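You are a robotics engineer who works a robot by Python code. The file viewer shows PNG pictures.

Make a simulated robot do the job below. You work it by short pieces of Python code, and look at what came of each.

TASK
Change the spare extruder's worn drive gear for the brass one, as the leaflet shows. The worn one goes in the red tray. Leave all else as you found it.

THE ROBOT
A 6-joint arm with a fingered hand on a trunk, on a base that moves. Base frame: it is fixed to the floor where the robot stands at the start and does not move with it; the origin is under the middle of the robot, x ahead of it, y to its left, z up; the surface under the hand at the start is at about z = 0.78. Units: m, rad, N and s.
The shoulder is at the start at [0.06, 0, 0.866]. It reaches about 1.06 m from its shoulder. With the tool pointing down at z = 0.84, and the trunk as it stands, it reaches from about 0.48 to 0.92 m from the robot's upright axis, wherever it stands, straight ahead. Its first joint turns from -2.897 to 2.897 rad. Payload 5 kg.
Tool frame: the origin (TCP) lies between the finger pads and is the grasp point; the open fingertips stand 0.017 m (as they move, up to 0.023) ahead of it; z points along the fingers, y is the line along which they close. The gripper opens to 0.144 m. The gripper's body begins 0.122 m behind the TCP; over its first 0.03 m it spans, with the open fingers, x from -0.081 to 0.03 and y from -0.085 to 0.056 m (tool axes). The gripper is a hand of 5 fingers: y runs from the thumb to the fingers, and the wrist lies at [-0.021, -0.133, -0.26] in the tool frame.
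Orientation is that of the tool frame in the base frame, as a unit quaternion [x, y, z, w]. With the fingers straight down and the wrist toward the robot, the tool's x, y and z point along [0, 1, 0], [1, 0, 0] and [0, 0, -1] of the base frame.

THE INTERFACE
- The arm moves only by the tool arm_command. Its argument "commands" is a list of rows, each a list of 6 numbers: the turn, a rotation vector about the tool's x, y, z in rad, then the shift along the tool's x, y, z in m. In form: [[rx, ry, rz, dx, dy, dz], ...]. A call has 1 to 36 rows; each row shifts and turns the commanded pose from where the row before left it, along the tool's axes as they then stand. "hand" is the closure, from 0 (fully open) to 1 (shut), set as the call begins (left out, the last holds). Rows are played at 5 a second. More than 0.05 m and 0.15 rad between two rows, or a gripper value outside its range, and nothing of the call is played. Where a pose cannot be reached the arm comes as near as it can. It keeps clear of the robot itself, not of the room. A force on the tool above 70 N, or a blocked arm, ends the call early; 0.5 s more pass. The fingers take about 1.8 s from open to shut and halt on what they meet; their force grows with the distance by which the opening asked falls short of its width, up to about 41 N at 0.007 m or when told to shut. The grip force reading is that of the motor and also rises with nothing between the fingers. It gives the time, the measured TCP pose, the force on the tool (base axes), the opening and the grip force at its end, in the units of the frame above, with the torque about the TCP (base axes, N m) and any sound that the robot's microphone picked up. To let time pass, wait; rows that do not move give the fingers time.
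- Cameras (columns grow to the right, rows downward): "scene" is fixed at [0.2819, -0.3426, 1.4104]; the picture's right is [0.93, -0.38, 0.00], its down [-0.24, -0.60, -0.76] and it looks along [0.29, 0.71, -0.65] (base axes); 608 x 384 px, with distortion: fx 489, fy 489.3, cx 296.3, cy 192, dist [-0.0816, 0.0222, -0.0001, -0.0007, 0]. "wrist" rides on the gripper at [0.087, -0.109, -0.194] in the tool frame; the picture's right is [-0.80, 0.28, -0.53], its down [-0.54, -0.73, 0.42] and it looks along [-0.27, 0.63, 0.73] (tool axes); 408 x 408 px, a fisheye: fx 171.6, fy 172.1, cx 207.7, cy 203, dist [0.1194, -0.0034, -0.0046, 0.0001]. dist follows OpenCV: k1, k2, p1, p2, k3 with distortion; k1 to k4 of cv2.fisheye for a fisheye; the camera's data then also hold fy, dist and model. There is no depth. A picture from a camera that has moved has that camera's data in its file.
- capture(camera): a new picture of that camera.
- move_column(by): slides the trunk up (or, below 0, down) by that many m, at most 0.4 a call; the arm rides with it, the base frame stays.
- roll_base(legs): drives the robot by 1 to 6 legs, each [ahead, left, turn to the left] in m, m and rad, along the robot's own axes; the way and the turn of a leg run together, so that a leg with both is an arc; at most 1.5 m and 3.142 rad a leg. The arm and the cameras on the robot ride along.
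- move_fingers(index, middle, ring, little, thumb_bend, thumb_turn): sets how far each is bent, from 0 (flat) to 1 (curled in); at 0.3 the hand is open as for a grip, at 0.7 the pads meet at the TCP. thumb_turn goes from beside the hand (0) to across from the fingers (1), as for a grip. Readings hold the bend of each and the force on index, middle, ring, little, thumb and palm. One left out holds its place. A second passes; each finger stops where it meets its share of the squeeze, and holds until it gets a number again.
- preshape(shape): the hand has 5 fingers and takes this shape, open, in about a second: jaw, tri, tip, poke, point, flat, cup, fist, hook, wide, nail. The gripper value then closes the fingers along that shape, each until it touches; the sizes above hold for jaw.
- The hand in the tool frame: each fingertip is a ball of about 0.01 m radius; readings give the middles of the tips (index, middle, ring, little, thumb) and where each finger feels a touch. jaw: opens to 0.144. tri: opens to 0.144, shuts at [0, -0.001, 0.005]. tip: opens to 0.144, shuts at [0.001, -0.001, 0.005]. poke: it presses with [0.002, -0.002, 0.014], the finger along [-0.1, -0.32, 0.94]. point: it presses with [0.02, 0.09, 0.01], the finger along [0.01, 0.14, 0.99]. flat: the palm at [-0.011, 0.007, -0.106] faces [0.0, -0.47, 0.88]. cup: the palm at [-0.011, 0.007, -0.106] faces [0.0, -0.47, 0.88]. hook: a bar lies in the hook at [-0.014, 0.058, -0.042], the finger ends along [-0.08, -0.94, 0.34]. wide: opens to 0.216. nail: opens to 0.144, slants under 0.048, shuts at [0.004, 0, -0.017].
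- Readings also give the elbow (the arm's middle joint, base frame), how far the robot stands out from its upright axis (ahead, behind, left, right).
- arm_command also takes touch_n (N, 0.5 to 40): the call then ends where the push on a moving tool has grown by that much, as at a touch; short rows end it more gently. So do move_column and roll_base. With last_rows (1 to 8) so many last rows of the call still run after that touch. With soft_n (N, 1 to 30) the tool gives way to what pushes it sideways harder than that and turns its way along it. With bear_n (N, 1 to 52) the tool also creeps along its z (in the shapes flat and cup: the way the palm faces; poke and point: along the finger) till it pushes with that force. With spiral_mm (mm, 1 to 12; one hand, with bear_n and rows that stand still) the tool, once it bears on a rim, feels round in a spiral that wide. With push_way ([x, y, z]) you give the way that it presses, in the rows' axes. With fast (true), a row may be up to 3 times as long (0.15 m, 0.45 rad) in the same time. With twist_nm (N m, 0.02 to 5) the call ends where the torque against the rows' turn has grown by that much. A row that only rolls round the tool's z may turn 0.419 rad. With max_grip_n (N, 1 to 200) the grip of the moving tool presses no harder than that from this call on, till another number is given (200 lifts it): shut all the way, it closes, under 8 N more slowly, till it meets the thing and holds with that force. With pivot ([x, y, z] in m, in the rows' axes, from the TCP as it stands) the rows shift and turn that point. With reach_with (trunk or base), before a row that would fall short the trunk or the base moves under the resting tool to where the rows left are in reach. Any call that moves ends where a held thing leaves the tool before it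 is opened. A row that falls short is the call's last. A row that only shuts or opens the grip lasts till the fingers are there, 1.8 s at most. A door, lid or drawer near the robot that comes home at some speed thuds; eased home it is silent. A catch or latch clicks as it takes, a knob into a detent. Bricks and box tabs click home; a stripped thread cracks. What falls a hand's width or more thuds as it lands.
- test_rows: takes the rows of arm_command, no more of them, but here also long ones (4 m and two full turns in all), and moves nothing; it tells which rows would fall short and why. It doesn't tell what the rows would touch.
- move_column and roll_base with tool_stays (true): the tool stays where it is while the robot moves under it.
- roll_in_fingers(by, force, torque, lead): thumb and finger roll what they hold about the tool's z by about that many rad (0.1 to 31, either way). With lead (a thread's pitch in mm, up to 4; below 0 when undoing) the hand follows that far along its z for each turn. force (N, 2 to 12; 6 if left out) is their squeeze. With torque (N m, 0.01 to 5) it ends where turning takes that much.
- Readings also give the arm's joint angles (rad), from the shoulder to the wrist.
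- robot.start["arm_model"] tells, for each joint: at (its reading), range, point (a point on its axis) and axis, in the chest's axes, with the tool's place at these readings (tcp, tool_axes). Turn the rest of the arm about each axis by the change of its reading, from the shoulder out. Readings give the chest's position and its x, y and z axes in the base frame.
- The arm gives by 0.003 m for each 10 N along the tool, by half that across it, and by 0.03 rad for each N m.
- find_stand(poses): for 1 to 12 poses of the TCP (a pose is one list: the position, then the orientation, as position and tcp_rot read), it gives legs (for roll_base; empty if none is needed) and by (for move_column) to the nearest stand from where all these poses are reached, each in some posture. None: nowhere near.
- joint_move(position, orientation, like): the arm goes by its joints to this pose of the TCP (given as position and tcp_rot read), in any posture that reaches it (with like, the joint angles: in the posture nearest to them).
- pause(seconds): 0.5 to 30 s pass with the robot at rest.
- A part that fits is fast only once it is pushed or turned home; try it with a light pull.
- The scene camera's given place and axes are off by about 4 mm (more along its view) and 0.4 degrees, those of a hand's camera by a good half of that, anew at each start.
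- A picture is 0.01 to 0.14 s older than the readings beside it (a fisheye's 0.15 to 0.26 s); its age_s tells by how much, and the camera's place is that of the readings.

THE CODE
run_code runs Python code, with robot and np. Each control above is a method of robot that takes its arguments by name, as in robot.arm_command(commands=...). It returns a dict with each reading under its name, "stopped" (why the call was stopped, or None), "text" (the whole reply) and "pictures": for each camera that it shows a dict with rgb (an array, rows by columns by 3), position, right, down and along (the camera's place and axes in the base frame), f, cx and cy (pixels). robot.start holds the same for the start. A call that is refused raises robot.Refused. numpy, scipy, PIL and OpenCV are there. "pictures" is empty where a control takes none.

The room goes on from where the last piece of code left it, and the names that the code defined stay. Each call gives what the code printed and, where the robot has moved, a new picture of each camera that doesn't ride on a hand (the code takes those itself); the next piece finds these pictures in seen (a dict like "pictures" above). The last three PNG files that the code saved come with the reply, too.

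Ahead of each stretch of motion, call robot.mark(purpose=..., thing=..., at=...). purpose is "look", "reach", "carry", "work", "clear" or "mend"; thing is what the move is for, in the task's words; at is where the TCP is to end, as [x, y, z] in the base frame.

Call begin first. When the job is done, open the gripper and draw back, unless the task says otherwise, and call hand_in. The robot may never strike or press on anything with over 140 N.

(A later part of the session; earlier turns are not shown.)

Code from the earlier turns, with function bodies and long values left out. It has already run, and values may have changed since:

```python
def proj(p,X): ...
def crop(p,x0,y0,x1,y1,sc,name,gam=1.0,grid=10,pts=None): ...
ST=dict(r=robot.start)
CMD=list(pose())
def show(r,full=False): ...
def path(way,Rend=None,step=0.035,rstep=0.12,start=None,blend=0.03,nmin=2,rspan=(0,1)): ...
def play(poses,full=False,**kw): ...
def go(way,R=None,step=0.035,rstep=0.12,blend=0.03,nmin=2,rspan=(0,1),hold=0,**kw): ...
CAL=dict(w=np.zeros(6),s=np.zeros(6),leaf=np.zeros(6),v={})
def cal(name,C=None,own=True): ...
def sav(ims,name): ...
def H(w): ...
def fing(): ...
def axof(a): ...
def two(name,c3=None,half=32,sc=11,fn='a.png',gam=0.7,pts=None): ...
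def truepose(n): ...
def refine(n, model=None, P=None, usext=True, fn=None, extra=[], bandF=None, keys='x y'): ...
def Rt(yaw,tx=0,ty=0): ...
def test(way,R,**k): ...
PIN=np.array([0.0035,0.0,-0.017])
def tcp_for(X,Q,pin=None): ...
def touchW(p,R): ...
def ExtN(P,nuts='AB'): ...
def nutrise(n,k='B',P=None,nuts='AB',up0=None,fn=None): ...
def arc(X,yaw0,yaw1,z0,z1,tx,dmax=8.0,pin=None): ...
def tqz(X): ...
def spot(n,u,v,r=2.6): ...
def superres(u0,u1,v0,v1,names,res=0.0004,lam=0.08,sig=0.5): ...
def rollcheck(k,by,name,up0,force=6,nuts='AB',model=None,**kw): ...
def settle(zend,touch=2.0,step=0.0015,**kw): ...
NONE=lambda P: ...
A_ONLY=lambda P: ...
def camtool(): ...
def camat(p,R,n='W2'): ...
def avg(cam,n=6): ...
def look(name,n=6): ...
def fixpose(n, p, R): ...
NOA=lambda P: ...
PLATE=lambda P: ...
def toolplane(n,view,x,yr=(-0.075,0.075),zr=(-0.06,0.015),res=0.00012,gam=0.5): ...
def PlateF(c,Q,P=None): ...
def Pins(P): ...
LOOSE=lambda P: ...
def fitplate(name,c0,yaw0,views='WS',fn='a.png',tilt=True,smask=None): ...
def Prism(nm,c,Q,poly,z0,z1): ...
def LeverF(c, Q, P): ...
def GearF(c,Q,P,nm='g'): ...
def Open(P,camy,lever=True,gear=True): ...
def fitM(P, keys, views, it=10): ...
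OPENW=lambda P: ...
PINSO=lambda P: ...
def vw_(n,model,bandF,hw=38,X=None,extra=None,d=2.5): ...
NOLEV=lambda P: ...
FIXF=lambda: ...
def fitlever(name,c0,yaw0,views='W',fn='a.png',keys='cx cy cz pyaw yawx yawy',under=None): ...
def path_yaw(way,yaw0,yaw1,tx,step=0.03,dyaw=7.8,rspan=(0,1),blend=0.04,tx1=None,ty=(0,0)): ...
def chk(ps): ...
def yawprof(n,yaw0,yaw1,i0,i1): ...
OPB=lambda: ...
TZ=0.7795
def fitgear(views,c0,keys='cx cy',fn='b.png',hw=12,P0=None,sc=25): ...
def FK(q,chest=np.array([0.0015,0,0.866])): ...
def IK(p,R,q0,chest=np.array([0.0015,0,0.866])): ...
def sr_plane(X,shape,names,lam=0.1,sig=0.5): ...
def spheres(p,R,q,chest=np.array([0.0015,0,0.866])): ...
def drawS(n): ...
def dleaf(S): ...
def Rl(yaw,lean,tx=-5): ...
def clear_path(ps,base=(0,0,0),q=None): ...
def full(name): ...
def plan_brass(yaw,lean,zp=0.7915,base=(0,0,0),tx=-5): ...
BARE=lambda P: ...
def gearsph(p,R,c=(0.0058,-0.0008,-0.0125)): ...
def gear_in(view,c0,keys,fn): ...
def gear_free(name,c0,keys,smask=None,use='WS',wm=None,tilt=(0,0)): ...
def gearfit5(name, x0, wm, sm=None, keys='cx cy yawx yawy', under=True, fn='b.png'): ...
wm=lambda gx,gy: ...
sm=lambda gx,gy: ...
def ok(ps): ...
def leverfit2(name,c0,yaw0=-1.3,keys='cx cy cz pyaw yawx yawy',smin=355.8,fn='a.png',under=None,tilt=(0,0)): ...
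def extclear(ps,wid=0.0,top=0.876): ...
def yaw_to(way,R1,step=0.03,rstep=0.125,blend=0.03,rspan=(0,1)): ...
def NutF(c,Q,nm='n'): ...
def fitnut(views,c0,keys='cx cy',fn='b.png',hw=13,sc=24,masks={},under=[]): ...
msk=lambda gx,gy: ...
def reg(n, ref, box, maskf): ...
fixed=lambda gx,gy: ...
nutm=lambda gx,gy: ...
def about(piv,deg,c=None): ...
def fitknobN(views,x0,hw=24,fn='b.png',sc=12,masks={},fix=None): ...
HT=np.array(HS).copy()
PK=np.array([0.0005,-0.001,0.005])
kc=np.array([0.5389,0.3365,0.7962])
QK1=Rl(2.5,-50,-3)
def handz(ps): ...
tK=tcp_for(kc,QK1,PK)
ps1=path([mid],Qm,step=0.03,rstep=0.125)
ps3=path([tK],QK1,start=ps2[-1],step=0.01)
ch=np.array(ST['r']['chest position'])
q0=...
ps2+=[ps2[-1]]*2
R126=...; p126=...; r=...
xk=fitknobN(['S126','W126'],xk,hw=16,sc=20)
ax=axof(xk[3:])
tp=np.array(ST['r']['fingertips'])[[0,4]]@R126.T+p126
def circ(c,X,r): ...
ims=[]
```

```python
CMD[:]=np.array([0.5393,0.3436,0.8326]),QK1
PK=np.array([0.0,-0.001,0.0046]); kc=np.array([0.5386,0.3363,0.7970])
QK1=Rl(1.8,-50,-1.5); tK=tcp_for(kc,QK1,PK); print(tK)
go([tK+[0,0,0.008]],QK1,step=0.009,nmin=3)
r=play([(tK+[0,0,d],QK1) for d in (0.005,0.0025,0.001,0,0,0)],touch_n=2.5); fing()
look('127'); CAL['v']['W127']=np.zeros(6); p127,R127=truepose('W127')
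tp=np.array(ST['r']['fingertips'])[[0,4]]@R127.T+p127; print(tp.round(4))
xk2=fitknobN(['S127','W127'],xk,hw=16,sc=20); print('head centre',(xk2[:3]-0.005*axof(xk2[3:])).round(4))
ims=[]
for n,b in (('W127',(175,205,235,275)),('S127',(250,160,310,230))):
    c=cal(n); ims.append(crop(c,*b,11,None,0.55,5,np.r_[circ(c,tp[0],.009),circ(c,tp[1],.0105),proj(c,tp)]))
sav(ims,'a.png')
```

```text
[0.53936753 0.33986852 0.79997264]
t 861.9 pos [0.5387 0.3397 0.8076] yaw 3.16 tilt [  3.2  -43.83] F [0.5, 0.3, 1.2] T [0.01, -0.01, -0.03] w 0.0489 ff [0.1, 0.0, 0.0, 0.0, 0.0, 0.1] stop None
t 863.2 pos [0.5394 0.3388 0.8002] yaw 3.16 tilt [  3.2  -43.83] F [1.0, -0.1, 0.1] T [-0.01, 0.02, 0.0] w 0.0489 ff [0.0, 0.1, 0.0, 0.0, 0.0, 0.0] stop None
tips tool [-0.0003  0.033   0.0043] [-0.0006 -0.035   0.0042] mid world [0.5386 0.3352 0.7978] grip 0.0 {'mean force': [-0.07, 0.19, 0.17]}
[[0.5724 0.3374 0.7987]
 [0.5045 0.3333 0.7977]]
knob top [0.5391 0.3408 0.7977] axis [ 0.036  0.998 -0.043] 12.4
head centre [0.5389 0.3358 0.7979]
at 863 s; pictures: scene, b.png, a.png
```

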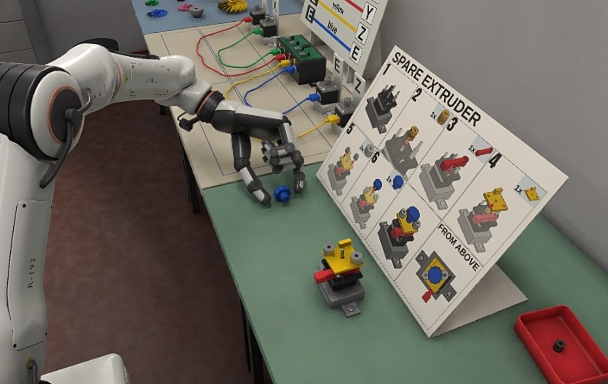

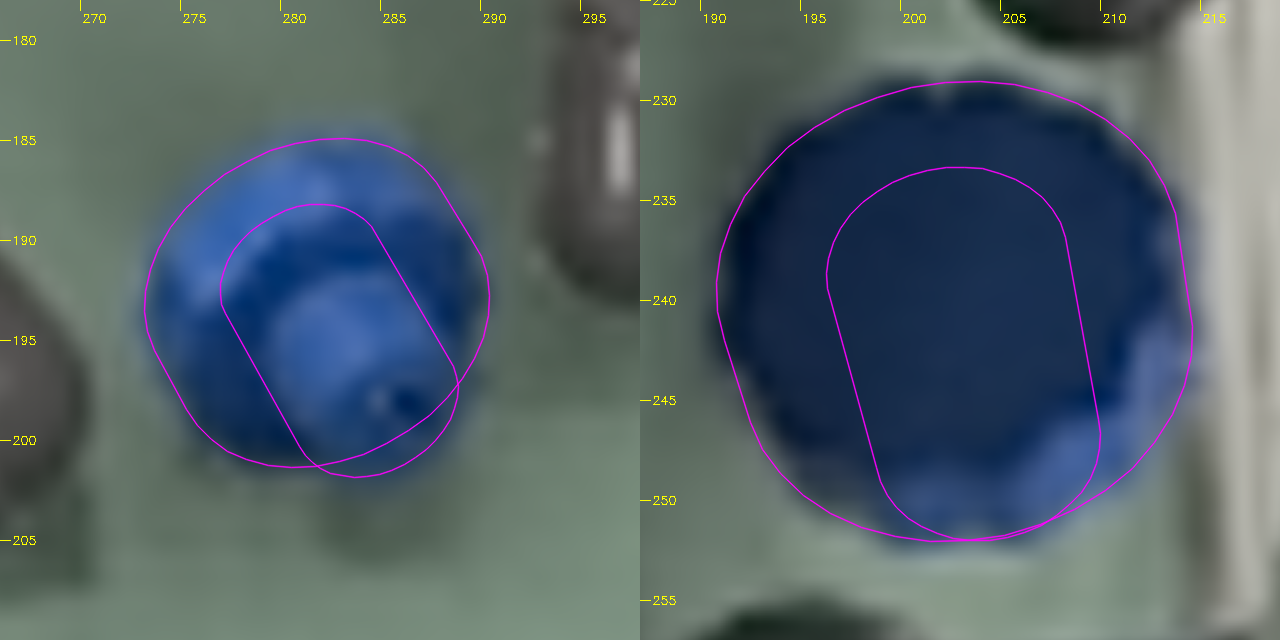

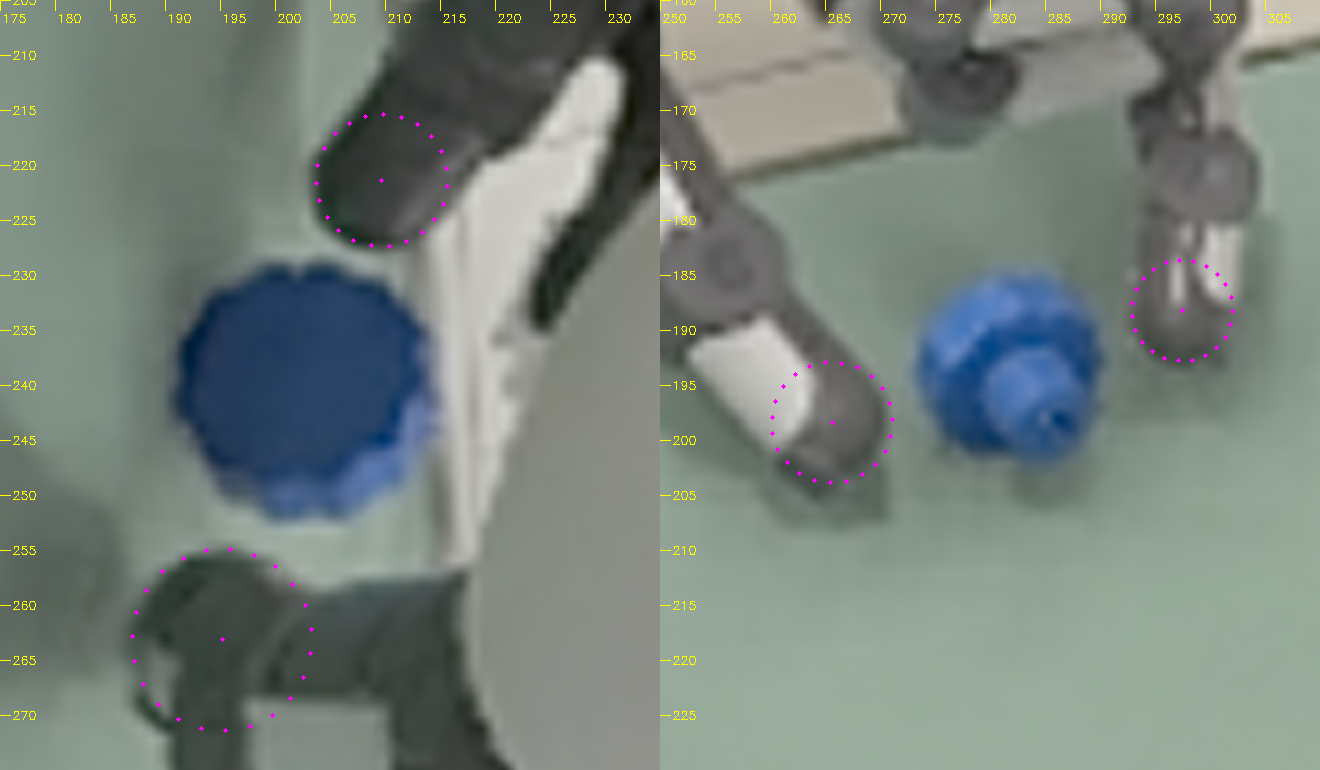

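```python
t=CMD[0]+[0.0002,0.0007,-0.0002]
r=play([(t,QK1)]*8,hand=1.0,max_grip_n=7); fing()
look('128'); CAL['v']['W128']=np.zeros(6); p128,R128=truepose('W128')
def knobcheck(name,x0,boxes):
    p,R=truepose('W'+name); tp=np.array(ST['r']['fingertips'])[[0,4]]@R.T+p
    x=fitknobN(['S'+name,'W'+name],x0,hw=17,sc=20); hc=x[:3]-0.005*axof(x[3:]); print('tips',tp.round(4),'head centre',hc.round(4),'in tool',(R.T@(hc-p)).round(4),'axis in tool',(R.T@axof(x[3:])).round(3)); touchW(p,R); return x
xk3=knobcheck('128',xk,None)
```

```text
t 866.0 pos [0.5395 0.3388 0.8002] yaw 3.16 tilt [  3.2  -43.83] F [0.0, -0.4, 0.8] T [0.01, 0.04, -0.02] w 0.031 ff [5.2, 0.1, 0.0, 0.0, 5.3, 0.0] stop None
tips tool [0.0009 0.0236 0.0057] [ 0.0001 -0.0259  0.0045] mid world [0.5386 0.3352 0.7965] grip 7.2 {'mean force': [-0.11, -0.04, -0.05], 'touch': [[0.0006, 0.0174, 0.006], None, None, None, [0.0008, -0.0169, 0.0049]]}
knob top [0.5388 0.3407 0.7974] axis [-0.047  0.996 -0.079] 16.2
tips [[0.5632 0.3365 0.7966]
 [0.5137 0.3341 0.7971]] head centre [0.539  0.3357 0.7978] in tool [-0.     -0.0005  0.0042] axis in tool [ 0.701  0.01  -0.713]
touch world [array([0.557 , 0.3358, 0.7966]), array([0.5227, 0.3347, 0.7964])]
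at 866 s; pictures: scene, b.png
```

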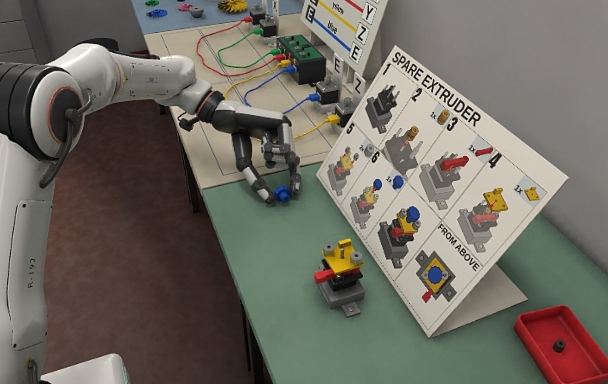

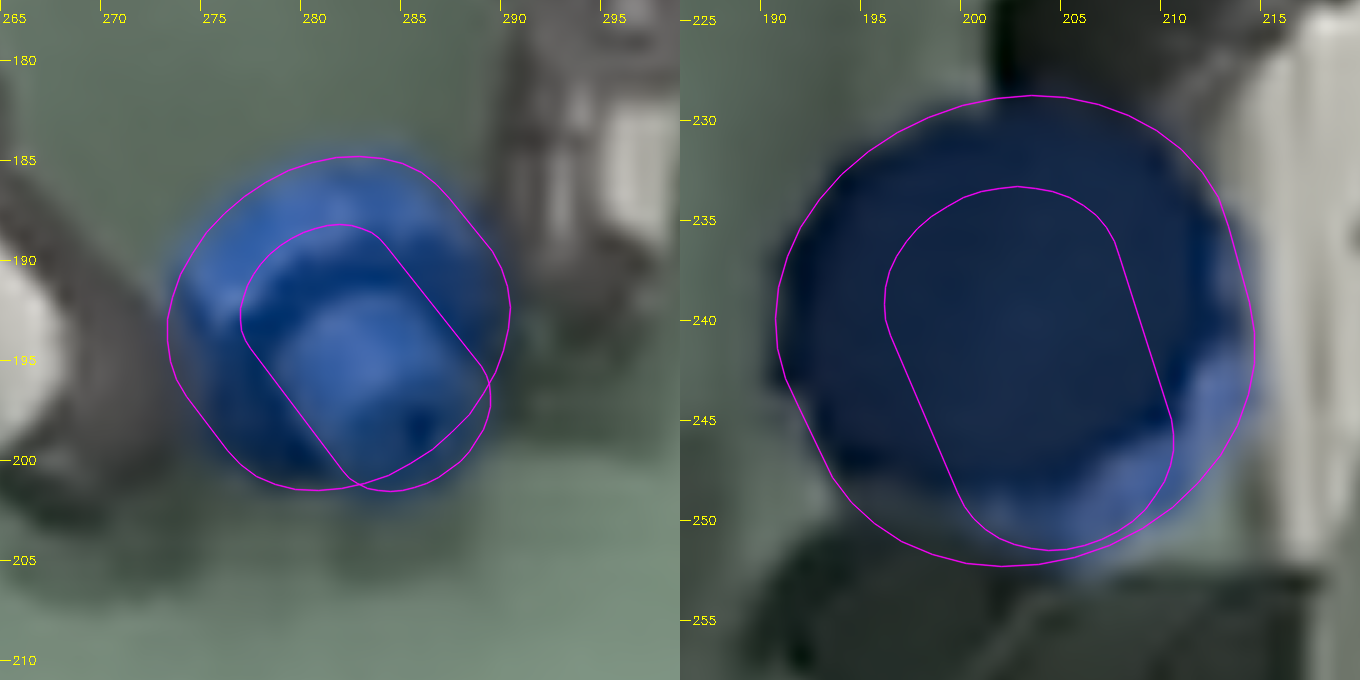

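```python
QK2=Rl(17,40,-1.5); PKc=np.array([0.0003,-0.0006,0.0046])
k0=CMD[0]+QK1@PKc; k1=np.array([0.532,0.334,TZ+0.0172+0.007])
n=18; tt=(np.arange(n)+1)/n
ps=[]
for u in tt:
    s=u*u*(3-2*u); g=np.clip((u-0.08)/0.87,0,1); g=0.35*g*g*(3-2*g)+0.65*g
    Q=Rl(1.8+15.2*g,-50+90*g,-1.5); c=k0+(k1-k0)*s+[0,0,0.016*np.sin(np.pi*u**0.6)]
    ps.append((tcp_for(c,Q,PKc),Q))
ps+=[ps[-1]]*2
print([round(float((p+R@PKc)[2]),4) for p,R in ps]); handz(ps[::3]+[(ps[-1][0]-[0,0,0.007],QK2)])
def extT(ps):
    out=[]
    for p,R in ps:
        S=np.array([np.r_[p+R@h[:3],h[3]] for h in HT]); lo=np.array([0.512,0.06,0.78]);hi=np.array([0.572,0.125,0.876])
        out.append(int((np.linalg.norm(np.maximum(0,np.maximum(lo-S[:,:3],S[:,:3]-hi)),axis=1)-S[:,3]).min()*1000))
    print('extruder',out)
extT(ps[-4:])
robot.mark(purpose='mend',thing='blue knob',at=(ps[-1][0]-[0,0,0.007]).round(4).tolist())
if ok(ps):
    r=play(ps,hand=1.0,max_grip_n=9); fing(); look('129'); p129,R129=refine('W129')
    c=p129+R129@PKc; xk4=knobcheck('129',np.r_[c+[0,0,0.005],0,0],None)
    two('129',c,half=30,sc=11,fn='c.png')
```

```text
[0.8051, 0.8087, 0.8112, 0.8128, 0.8138, 0.8144, 0.8146, 0.8145, 0.8142, 0.8136, 0.8128, 0.8119, 0.8108, 0.8096, 0.8083, 0.8069, 0.8053, 0.8037, 0.8037, 0.8037]
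table gap, part, third lowest, leaflet [(14, 0, 25, 38), (22, 0, 37, 47), (24, 0, 42, 51), (23, 0, 43, 53), (20, 0, 39, 52), (16, 0, 31, 45), (13, 0, 22, 39), (6, 0, 15, 35)]
extruder [37, 36, 36, 36]
20 rows every row is in reach
t 870.2 pos [0.5336 0.3302 0.8071] yaw 16.21 tilt [-9.44 35.65] F [0.3, 0.5, -1.1] T [0.06, -0.03, 0.01] w 0.031 ff [7.3, 0.0, 0.0, 0.1, 7.3, 0.0] stop None
tips tool [0.0004 0.0235 0.0056] [ 0.0001 -0.0259  0.0045] mid world [0.5316 0.3332 0.8034] grip 9.4 {'mean force': [0.07, -0.02, -0.01], 'touch': [[0.0003, 0.0173, 0.007], None, None, None, [0.0005, -0.0167, 0.0031]]}
W129 matches 50 corr [ 0.8  1.5  0.2  0.4 -0.7 -0.1] true [533.9 331.2 807.8] call [533.6 330.2 807.1] cmd [533.4 331.1 807. ] rot err deg [ 0.07 -0.    0.18]
knob top [0.5298 0.3349 0.8199] axis [0.062 0.639 0.767] 156.9
tips [[0.5554 0.3416 0.8042]
 [0.5082 0.3269 0.8039]] head centre [0.5295 0.3317 0.816 ] in tool [ 0.0067 -0.0039 -0.0053] axis in tool [ 0.947  0.254 -0.199]
touch world [array([0.5492, 0.3406, 0.803 ]), array([0.5172, 0.3289, 0.8054])]
at 870 s; pictures: scene, b.png, c.png
```

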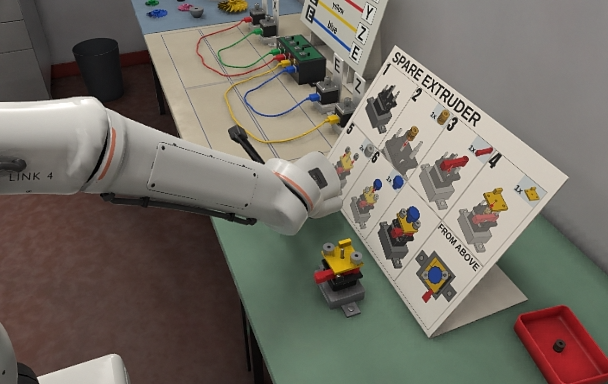

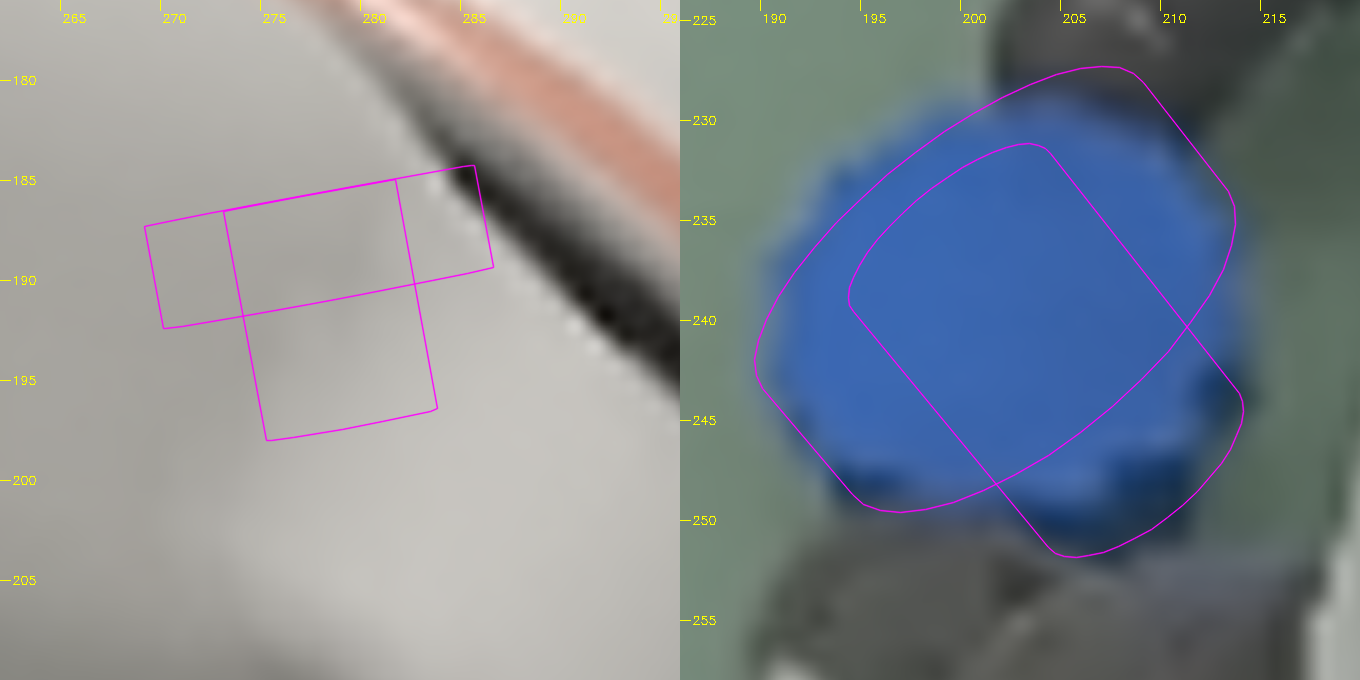

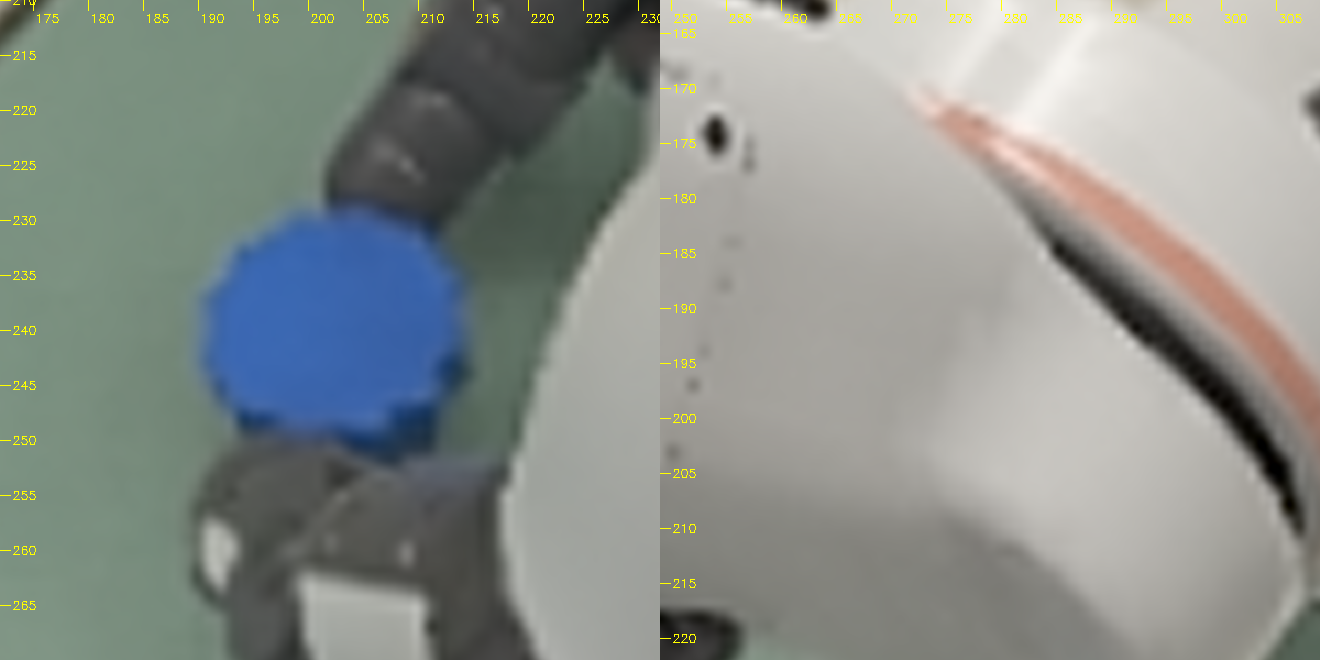

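```python
r=settle(CMD[0][2]-0.010,touch=1.8,step=0.0012); fing()
look('130'); p130,R130=refine('W130'); print('pinch',(p130+R130@PKc).round(4))
sav([crop(cal(n),180,215,230,265,14,None,0.6,5) for n in ('W129','W130')],'b.png')
```

```text
t 872.3 pos [0.5333 0.3287 0.8028] yaw 16.21 tilt [-9.63 35.54] F [0.1, -0.2, 0.6] T [0.02, 0.03, 0.03] w 0.0307 ff [7.5, 0.0, 0.0, 0.0, 7.7, 0.0] stop stopped in row 8: the force on the tool changed by as much as was asked; the commanded pose now lies on the row's line, as far along as the tool got
tips tool [0.0004 0.0235 0.0056] [ 0.0001 -0.0259  0.0045] mid world [0.5312 0.3317 0.7991] grip 9.3 {'touch': [[0.0008, 0.0162, 0.0062], None, None, None, [0.0005, -0.0184, 0.0047]]}
frame diffs [0.28, 0.57, 0.43, 0.5, 0.51, 0.3, 0.44]
W130 matches 49 corr [ 0.6  0.8  0.5 -0.6 -0.9  0. ] true [534.2 331.7 801.8] call [533.3 328.7 802.8] cmd [533.4 331.1 802.8] rot err deg [0.03 0.07 0.19]
pinch [0.5328 0.3346 0.7985]
at 872 s; pictures: scene, b.png
```

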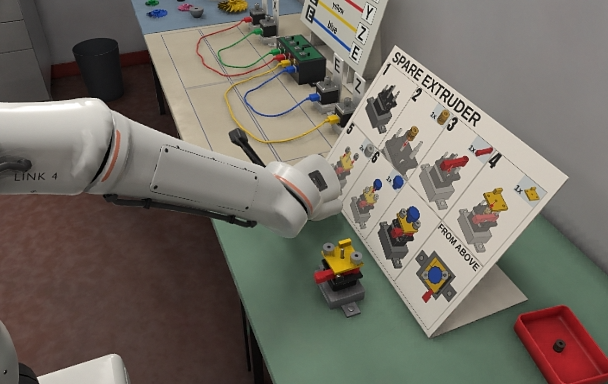

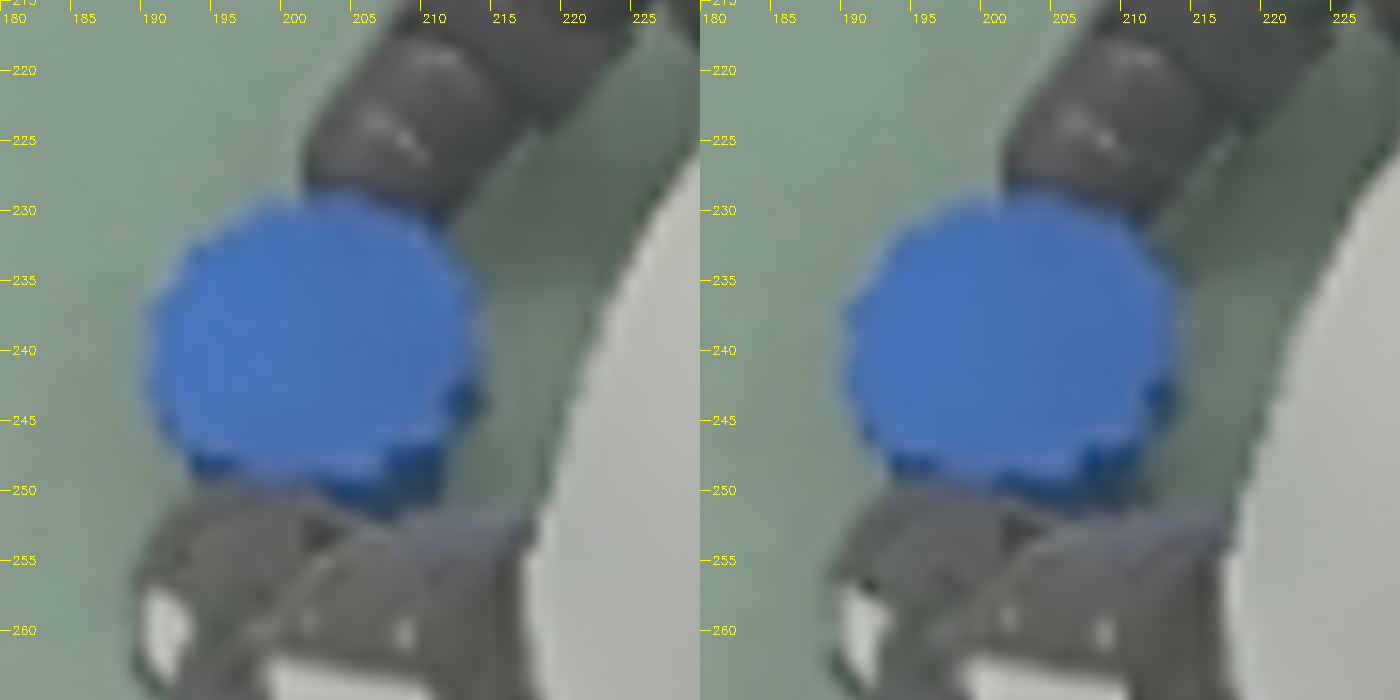

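```python
CMD[:]=np.array([0.5340,0.3315,0.8018]),QK2
r=play([(CMD[0]+[0,0,-0.0003],QK2)]*5,hand=H(0.043)); fing()
look('131'); sav([crop(cal(n),180,215,230,265,14,None,0.6,5) for n in ('W130','W131')],'b.png')
p131,R131=refine('W131')
xk5=fitknobN(['W131'],np.r_[0.5328,0.3346,0.8035,0,0],hw=17,sc=20,fix=(2,),fn='a.png')
```

```text
t 874.3 pos [0.5323 0.3317 0.8021] yaw 16.21 tilt [-9.63 35.54] F [-0.8, 0.6, 0.9] T [-0.01, 0.01, 0.0] w 0.0471 ff [0.1, 0.0, 0.1, 0.0, 0.0, 0.0] stop None
tips tool [-0.0007  0.0335  0.0067] [ 0.     -0.0331  0.004 ] mid world [0.5317 0.3348 0.7978] grip 0.0 {'mean force': [0.17, 0.27, -0.11]}
W131 matches 49 corr [ 0.4  0.9 -0.5 -0.1 -0.  -0.1] true [533.9 331.9 801.5] call [532.3 331.7 802.1] cmd [534.  331.5 801.5] rot err deg [-0.01 -0.06  0.14]
knob top [0.5318 0.3341 0.8035] axis [-0.086 -0.074  0.994] 6.2
at 874 s; pictures: scene, b.png, a.png
```

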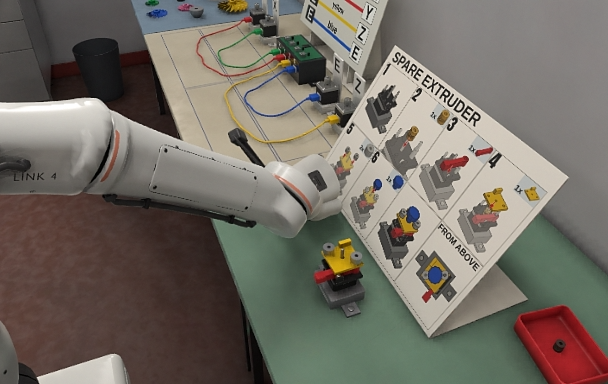

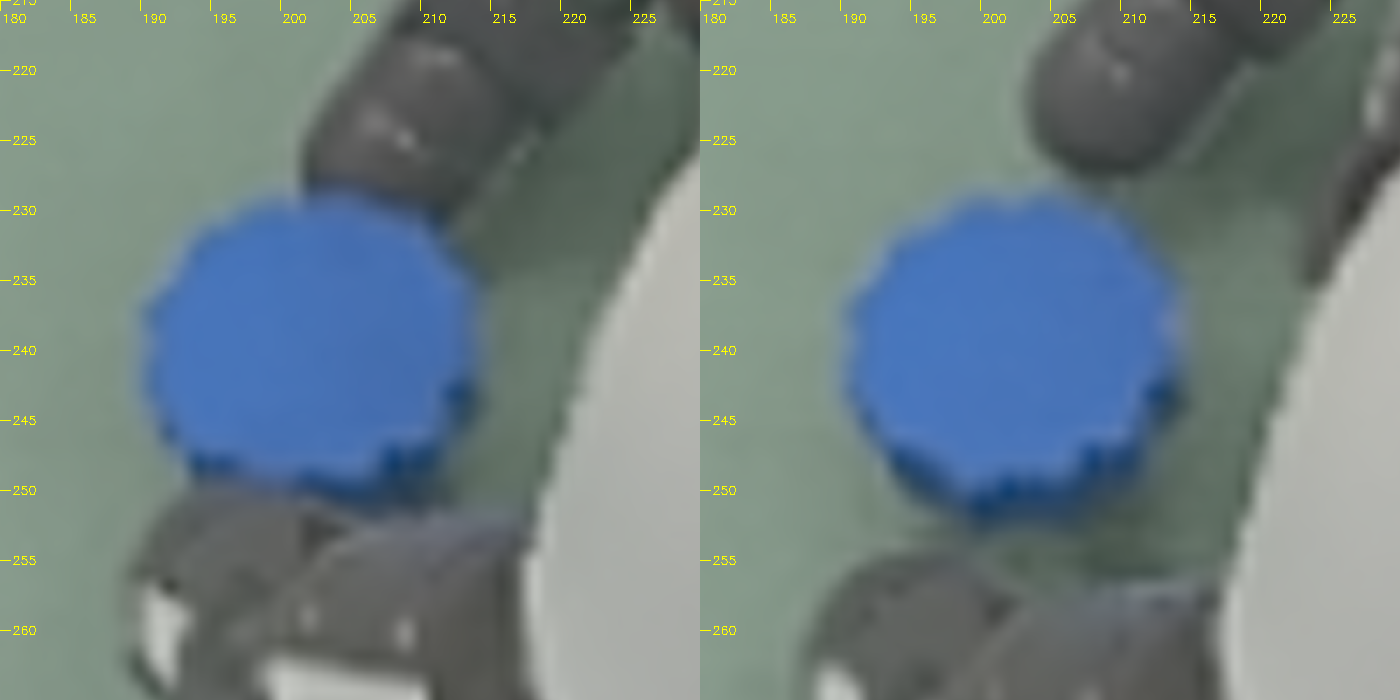

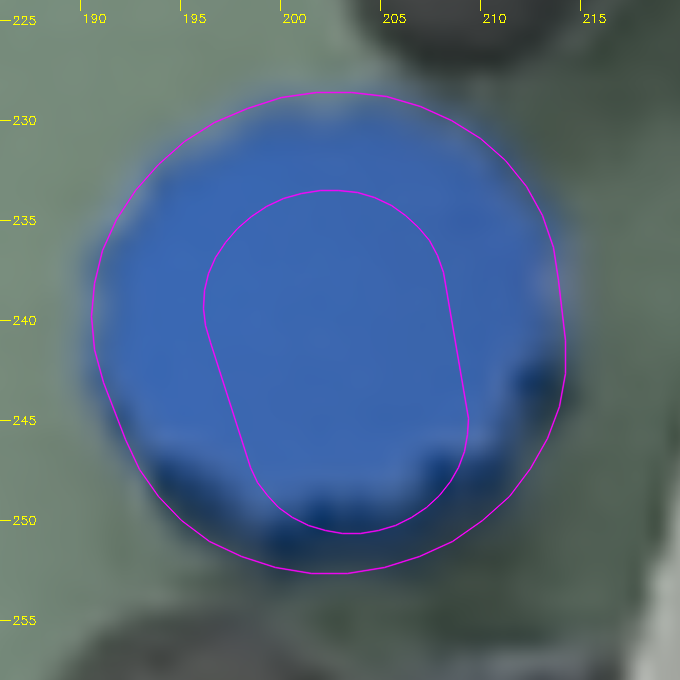

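```python
full('131')
print(ST['r'].keys()); print(ST['r']['fingertips'], ST['r'].get('joints'))
print(PKc, PIN)
```

```text
dict_keys(['stopped', 'text', 'time_s', 'position', 'tcp_rot', 'contact_force', 'mean force', 'torque', 'width', 'finger_force', 'shape', 'bend', 'finger forces', 'fingertips', 'joint angles', 'elbow', "joints allow a turn about the tool's z of", 'trunk travel left (down, up)', 'robot x, y, heading', 'stands out', 'chest position', 'chest axes', 'pictures'])
[[-0.0007, 0.0335, 0.0067], [-0.012, -0.0051, -0.0675], [-0.0363, -0.0097, -0.0784], [-0.0523, -0.011, -0.0882], [0.0, -0.0331, 0.004]] None
[ 0.0003 -0.0006  0.0046] [ 0.0035  0.     -0.017 ]
at 874 s; pictures: a.png, b.png
```

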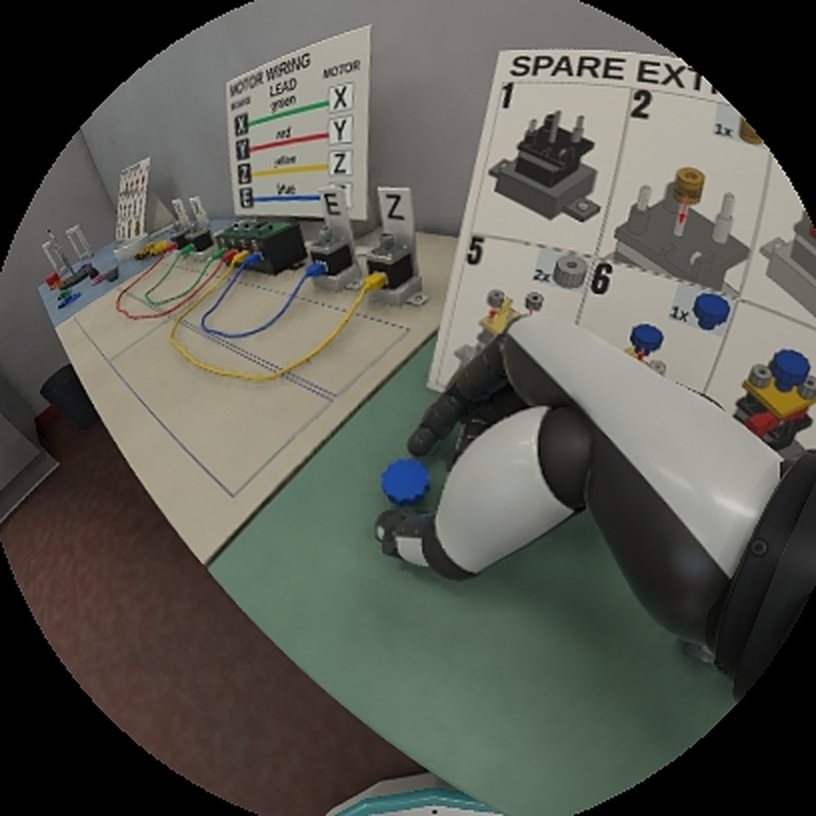

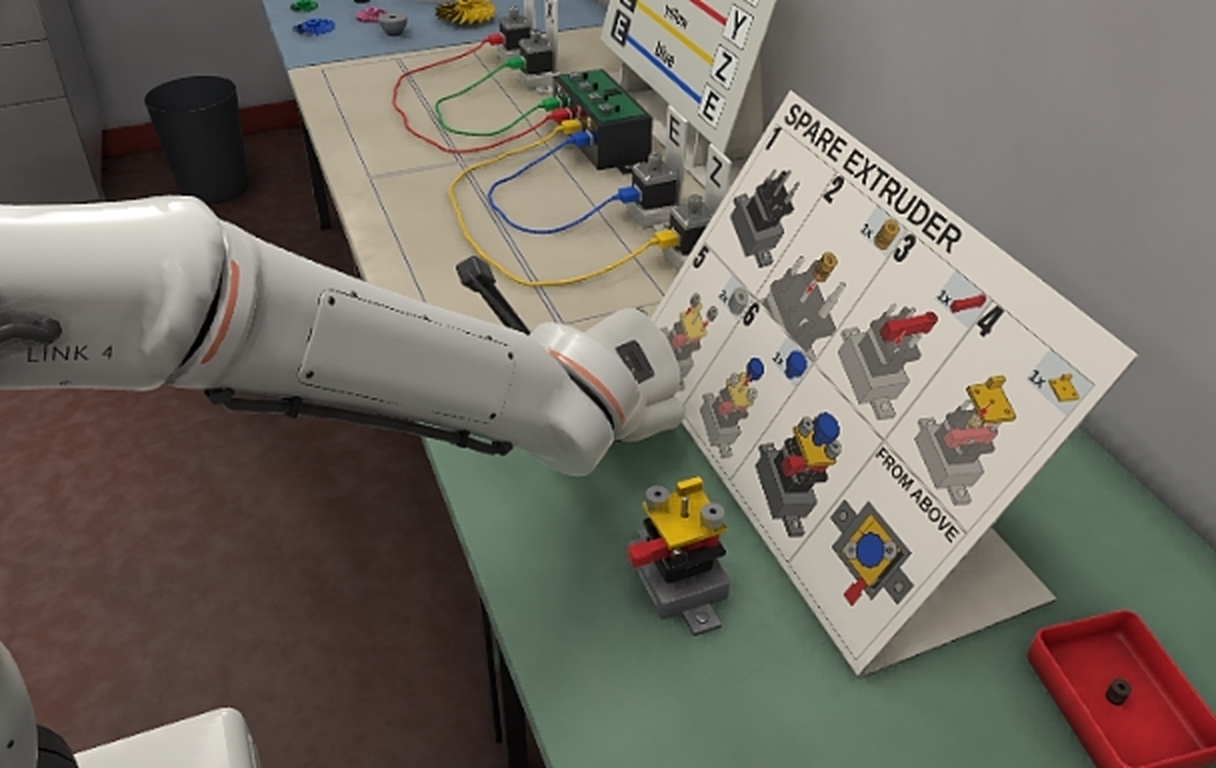

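```python
X0=CMD[0]+CMD[1]@PKc; print(X0)
X1=np.array([0.5326,0.3344,0.7978])
n=14
t=(np.arange(n)+.5)/n; v=np.minimum(1,np.sin(np.pi/2*np.minimum(np.minimum(t,1-t)/0.3,1))); s=np.cumsum(v)/v.sum()
ps=[]
for x in s:
    Q=Rl(17,40*(1-x),-1.5); ps.append((tcp_for(X0+(X1-X0)*x,Q,PKc),Q))
ps+= [ps[-1]]*2
handz(ps[::3])
if ok(ps):
    robot.mark(purpose="mend",thing="blue knob",at=ps[-1][0].round(4).tolist())
    play(ps); print(ST['r']['joint angles'])
    look('132'); full('132')
```

```text
[0.53260723 0.33441592 0.79815821]
table gap, part, third lowest, leaflet [(7, 0, 18, 36), (7, 0, 24, 43), (7, 0, 26, 47), (7, 0, 27, 48), (7, 0, 27, 49), (7, 0, 27, 49)]
16 rows every row is in reach
t 877.8 pos [0.5333 0.3341 0.8031] yaw 17.25 tilt [ 1.33 -0.13] F [0.4, 0.4, -0.4] T [-0.02, -0.05, -0.02] w 0.0471 ff [0.1, 0.0, 0.0, 0.0, 0.0, 0.1] stop None
[-0.668, 0.052, 0.0, 2.004, -0.639, 0.583, 0.578]
frame diffs [0.4, 0.3, 0.49, 0.79, 0.34, 0.45, 0.32]
at 878 s; pictures: scene, a.png, b.png
```

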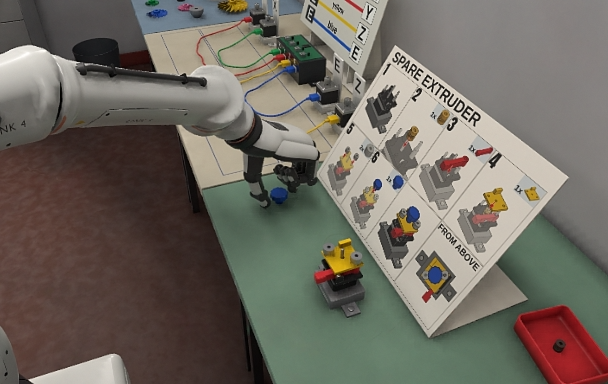

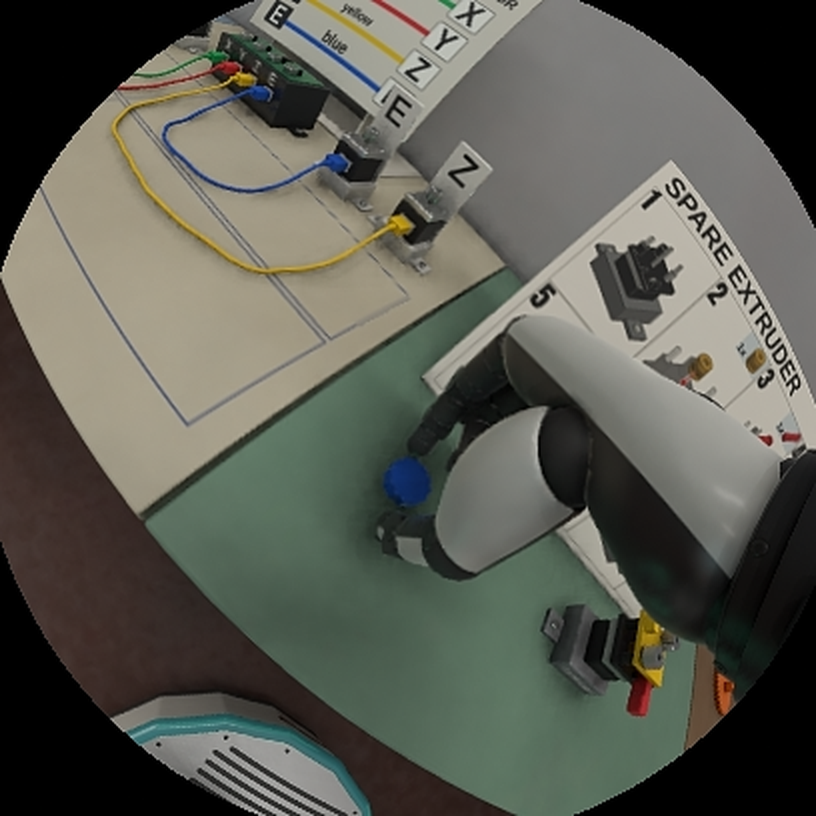

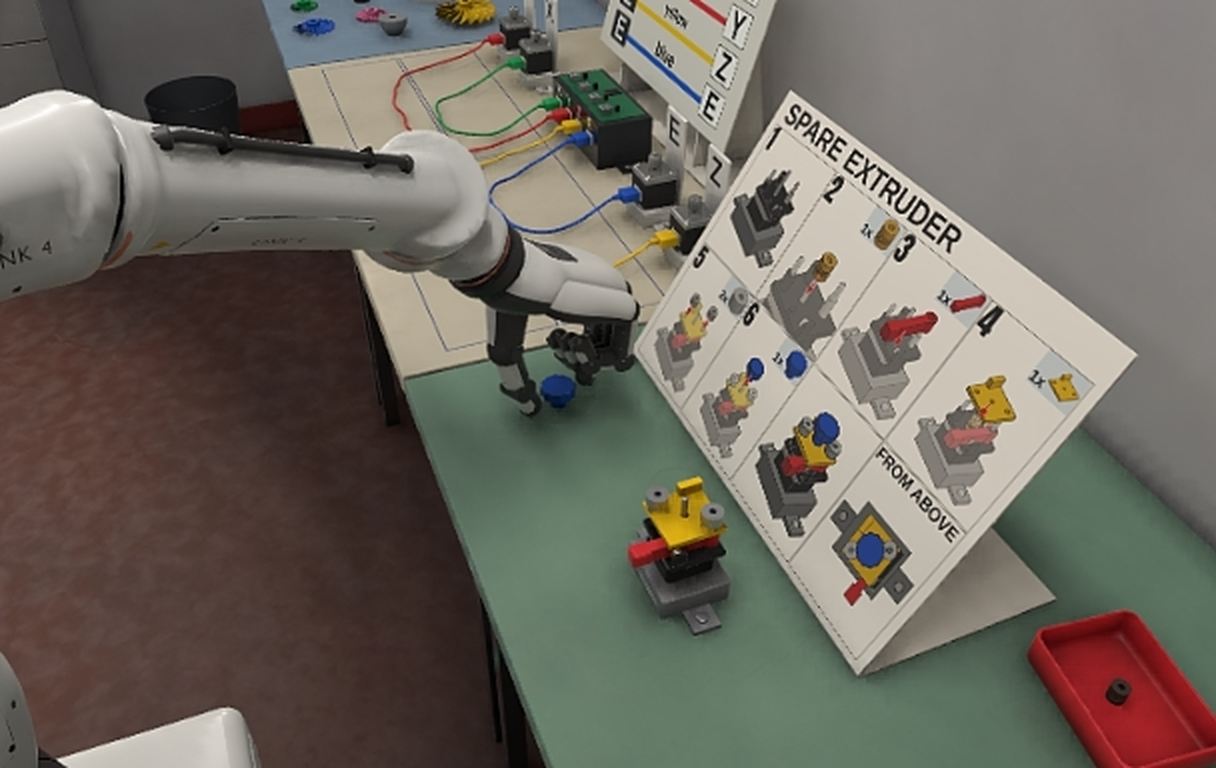

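```python
p,R=refine('W132')
k1=fitknobN(['W132','S132'],[0.5326,0.3344,0.8035,0,0],fn='b.png')
k2=fitknobN(['W132','S132'],[0.5326,0.3344,0.8035,0,0],fix=(3,4),fn='a.png')
k3=fitknobN(['W132','W131','S132'],[0.5326,0.3344,0.8035,0,0],fix=(3,4),fn='c.png')
for k in (k1,k2,k3): print('head centre in tool',(R.T@(k[:3]-[0,0,0.005]-p)*1000).round(1))
```

```text
W132 matches 32 corr [ 0.3 -0.1 -0.3 -0.8  0.   0.1] true [532.2 334.5 802.3] call [533.3 334.1 803.1] cmd [533.1 334.3 802.4] rot err deg [-0.33  0.06  0.4 ]
knob top [0.5309 0.3341 0.8041] axis [-0.068  0.035  0.997] 15.7
knob top [0.5313 0.3339 0.8041] axis [0. 0. 1.] 17.3
knob top [0.5316 0.334  0.8044] axis [0. 0. 1.] 25.7
head centre in tool [ 0.  -1.4  3.1]
head centre in tool [-0.3 -1.1  3.1]
head centre in tool [-0.3 -0.8  2.9]
at 878 s; pictures: b.png, a.png, c.png
```

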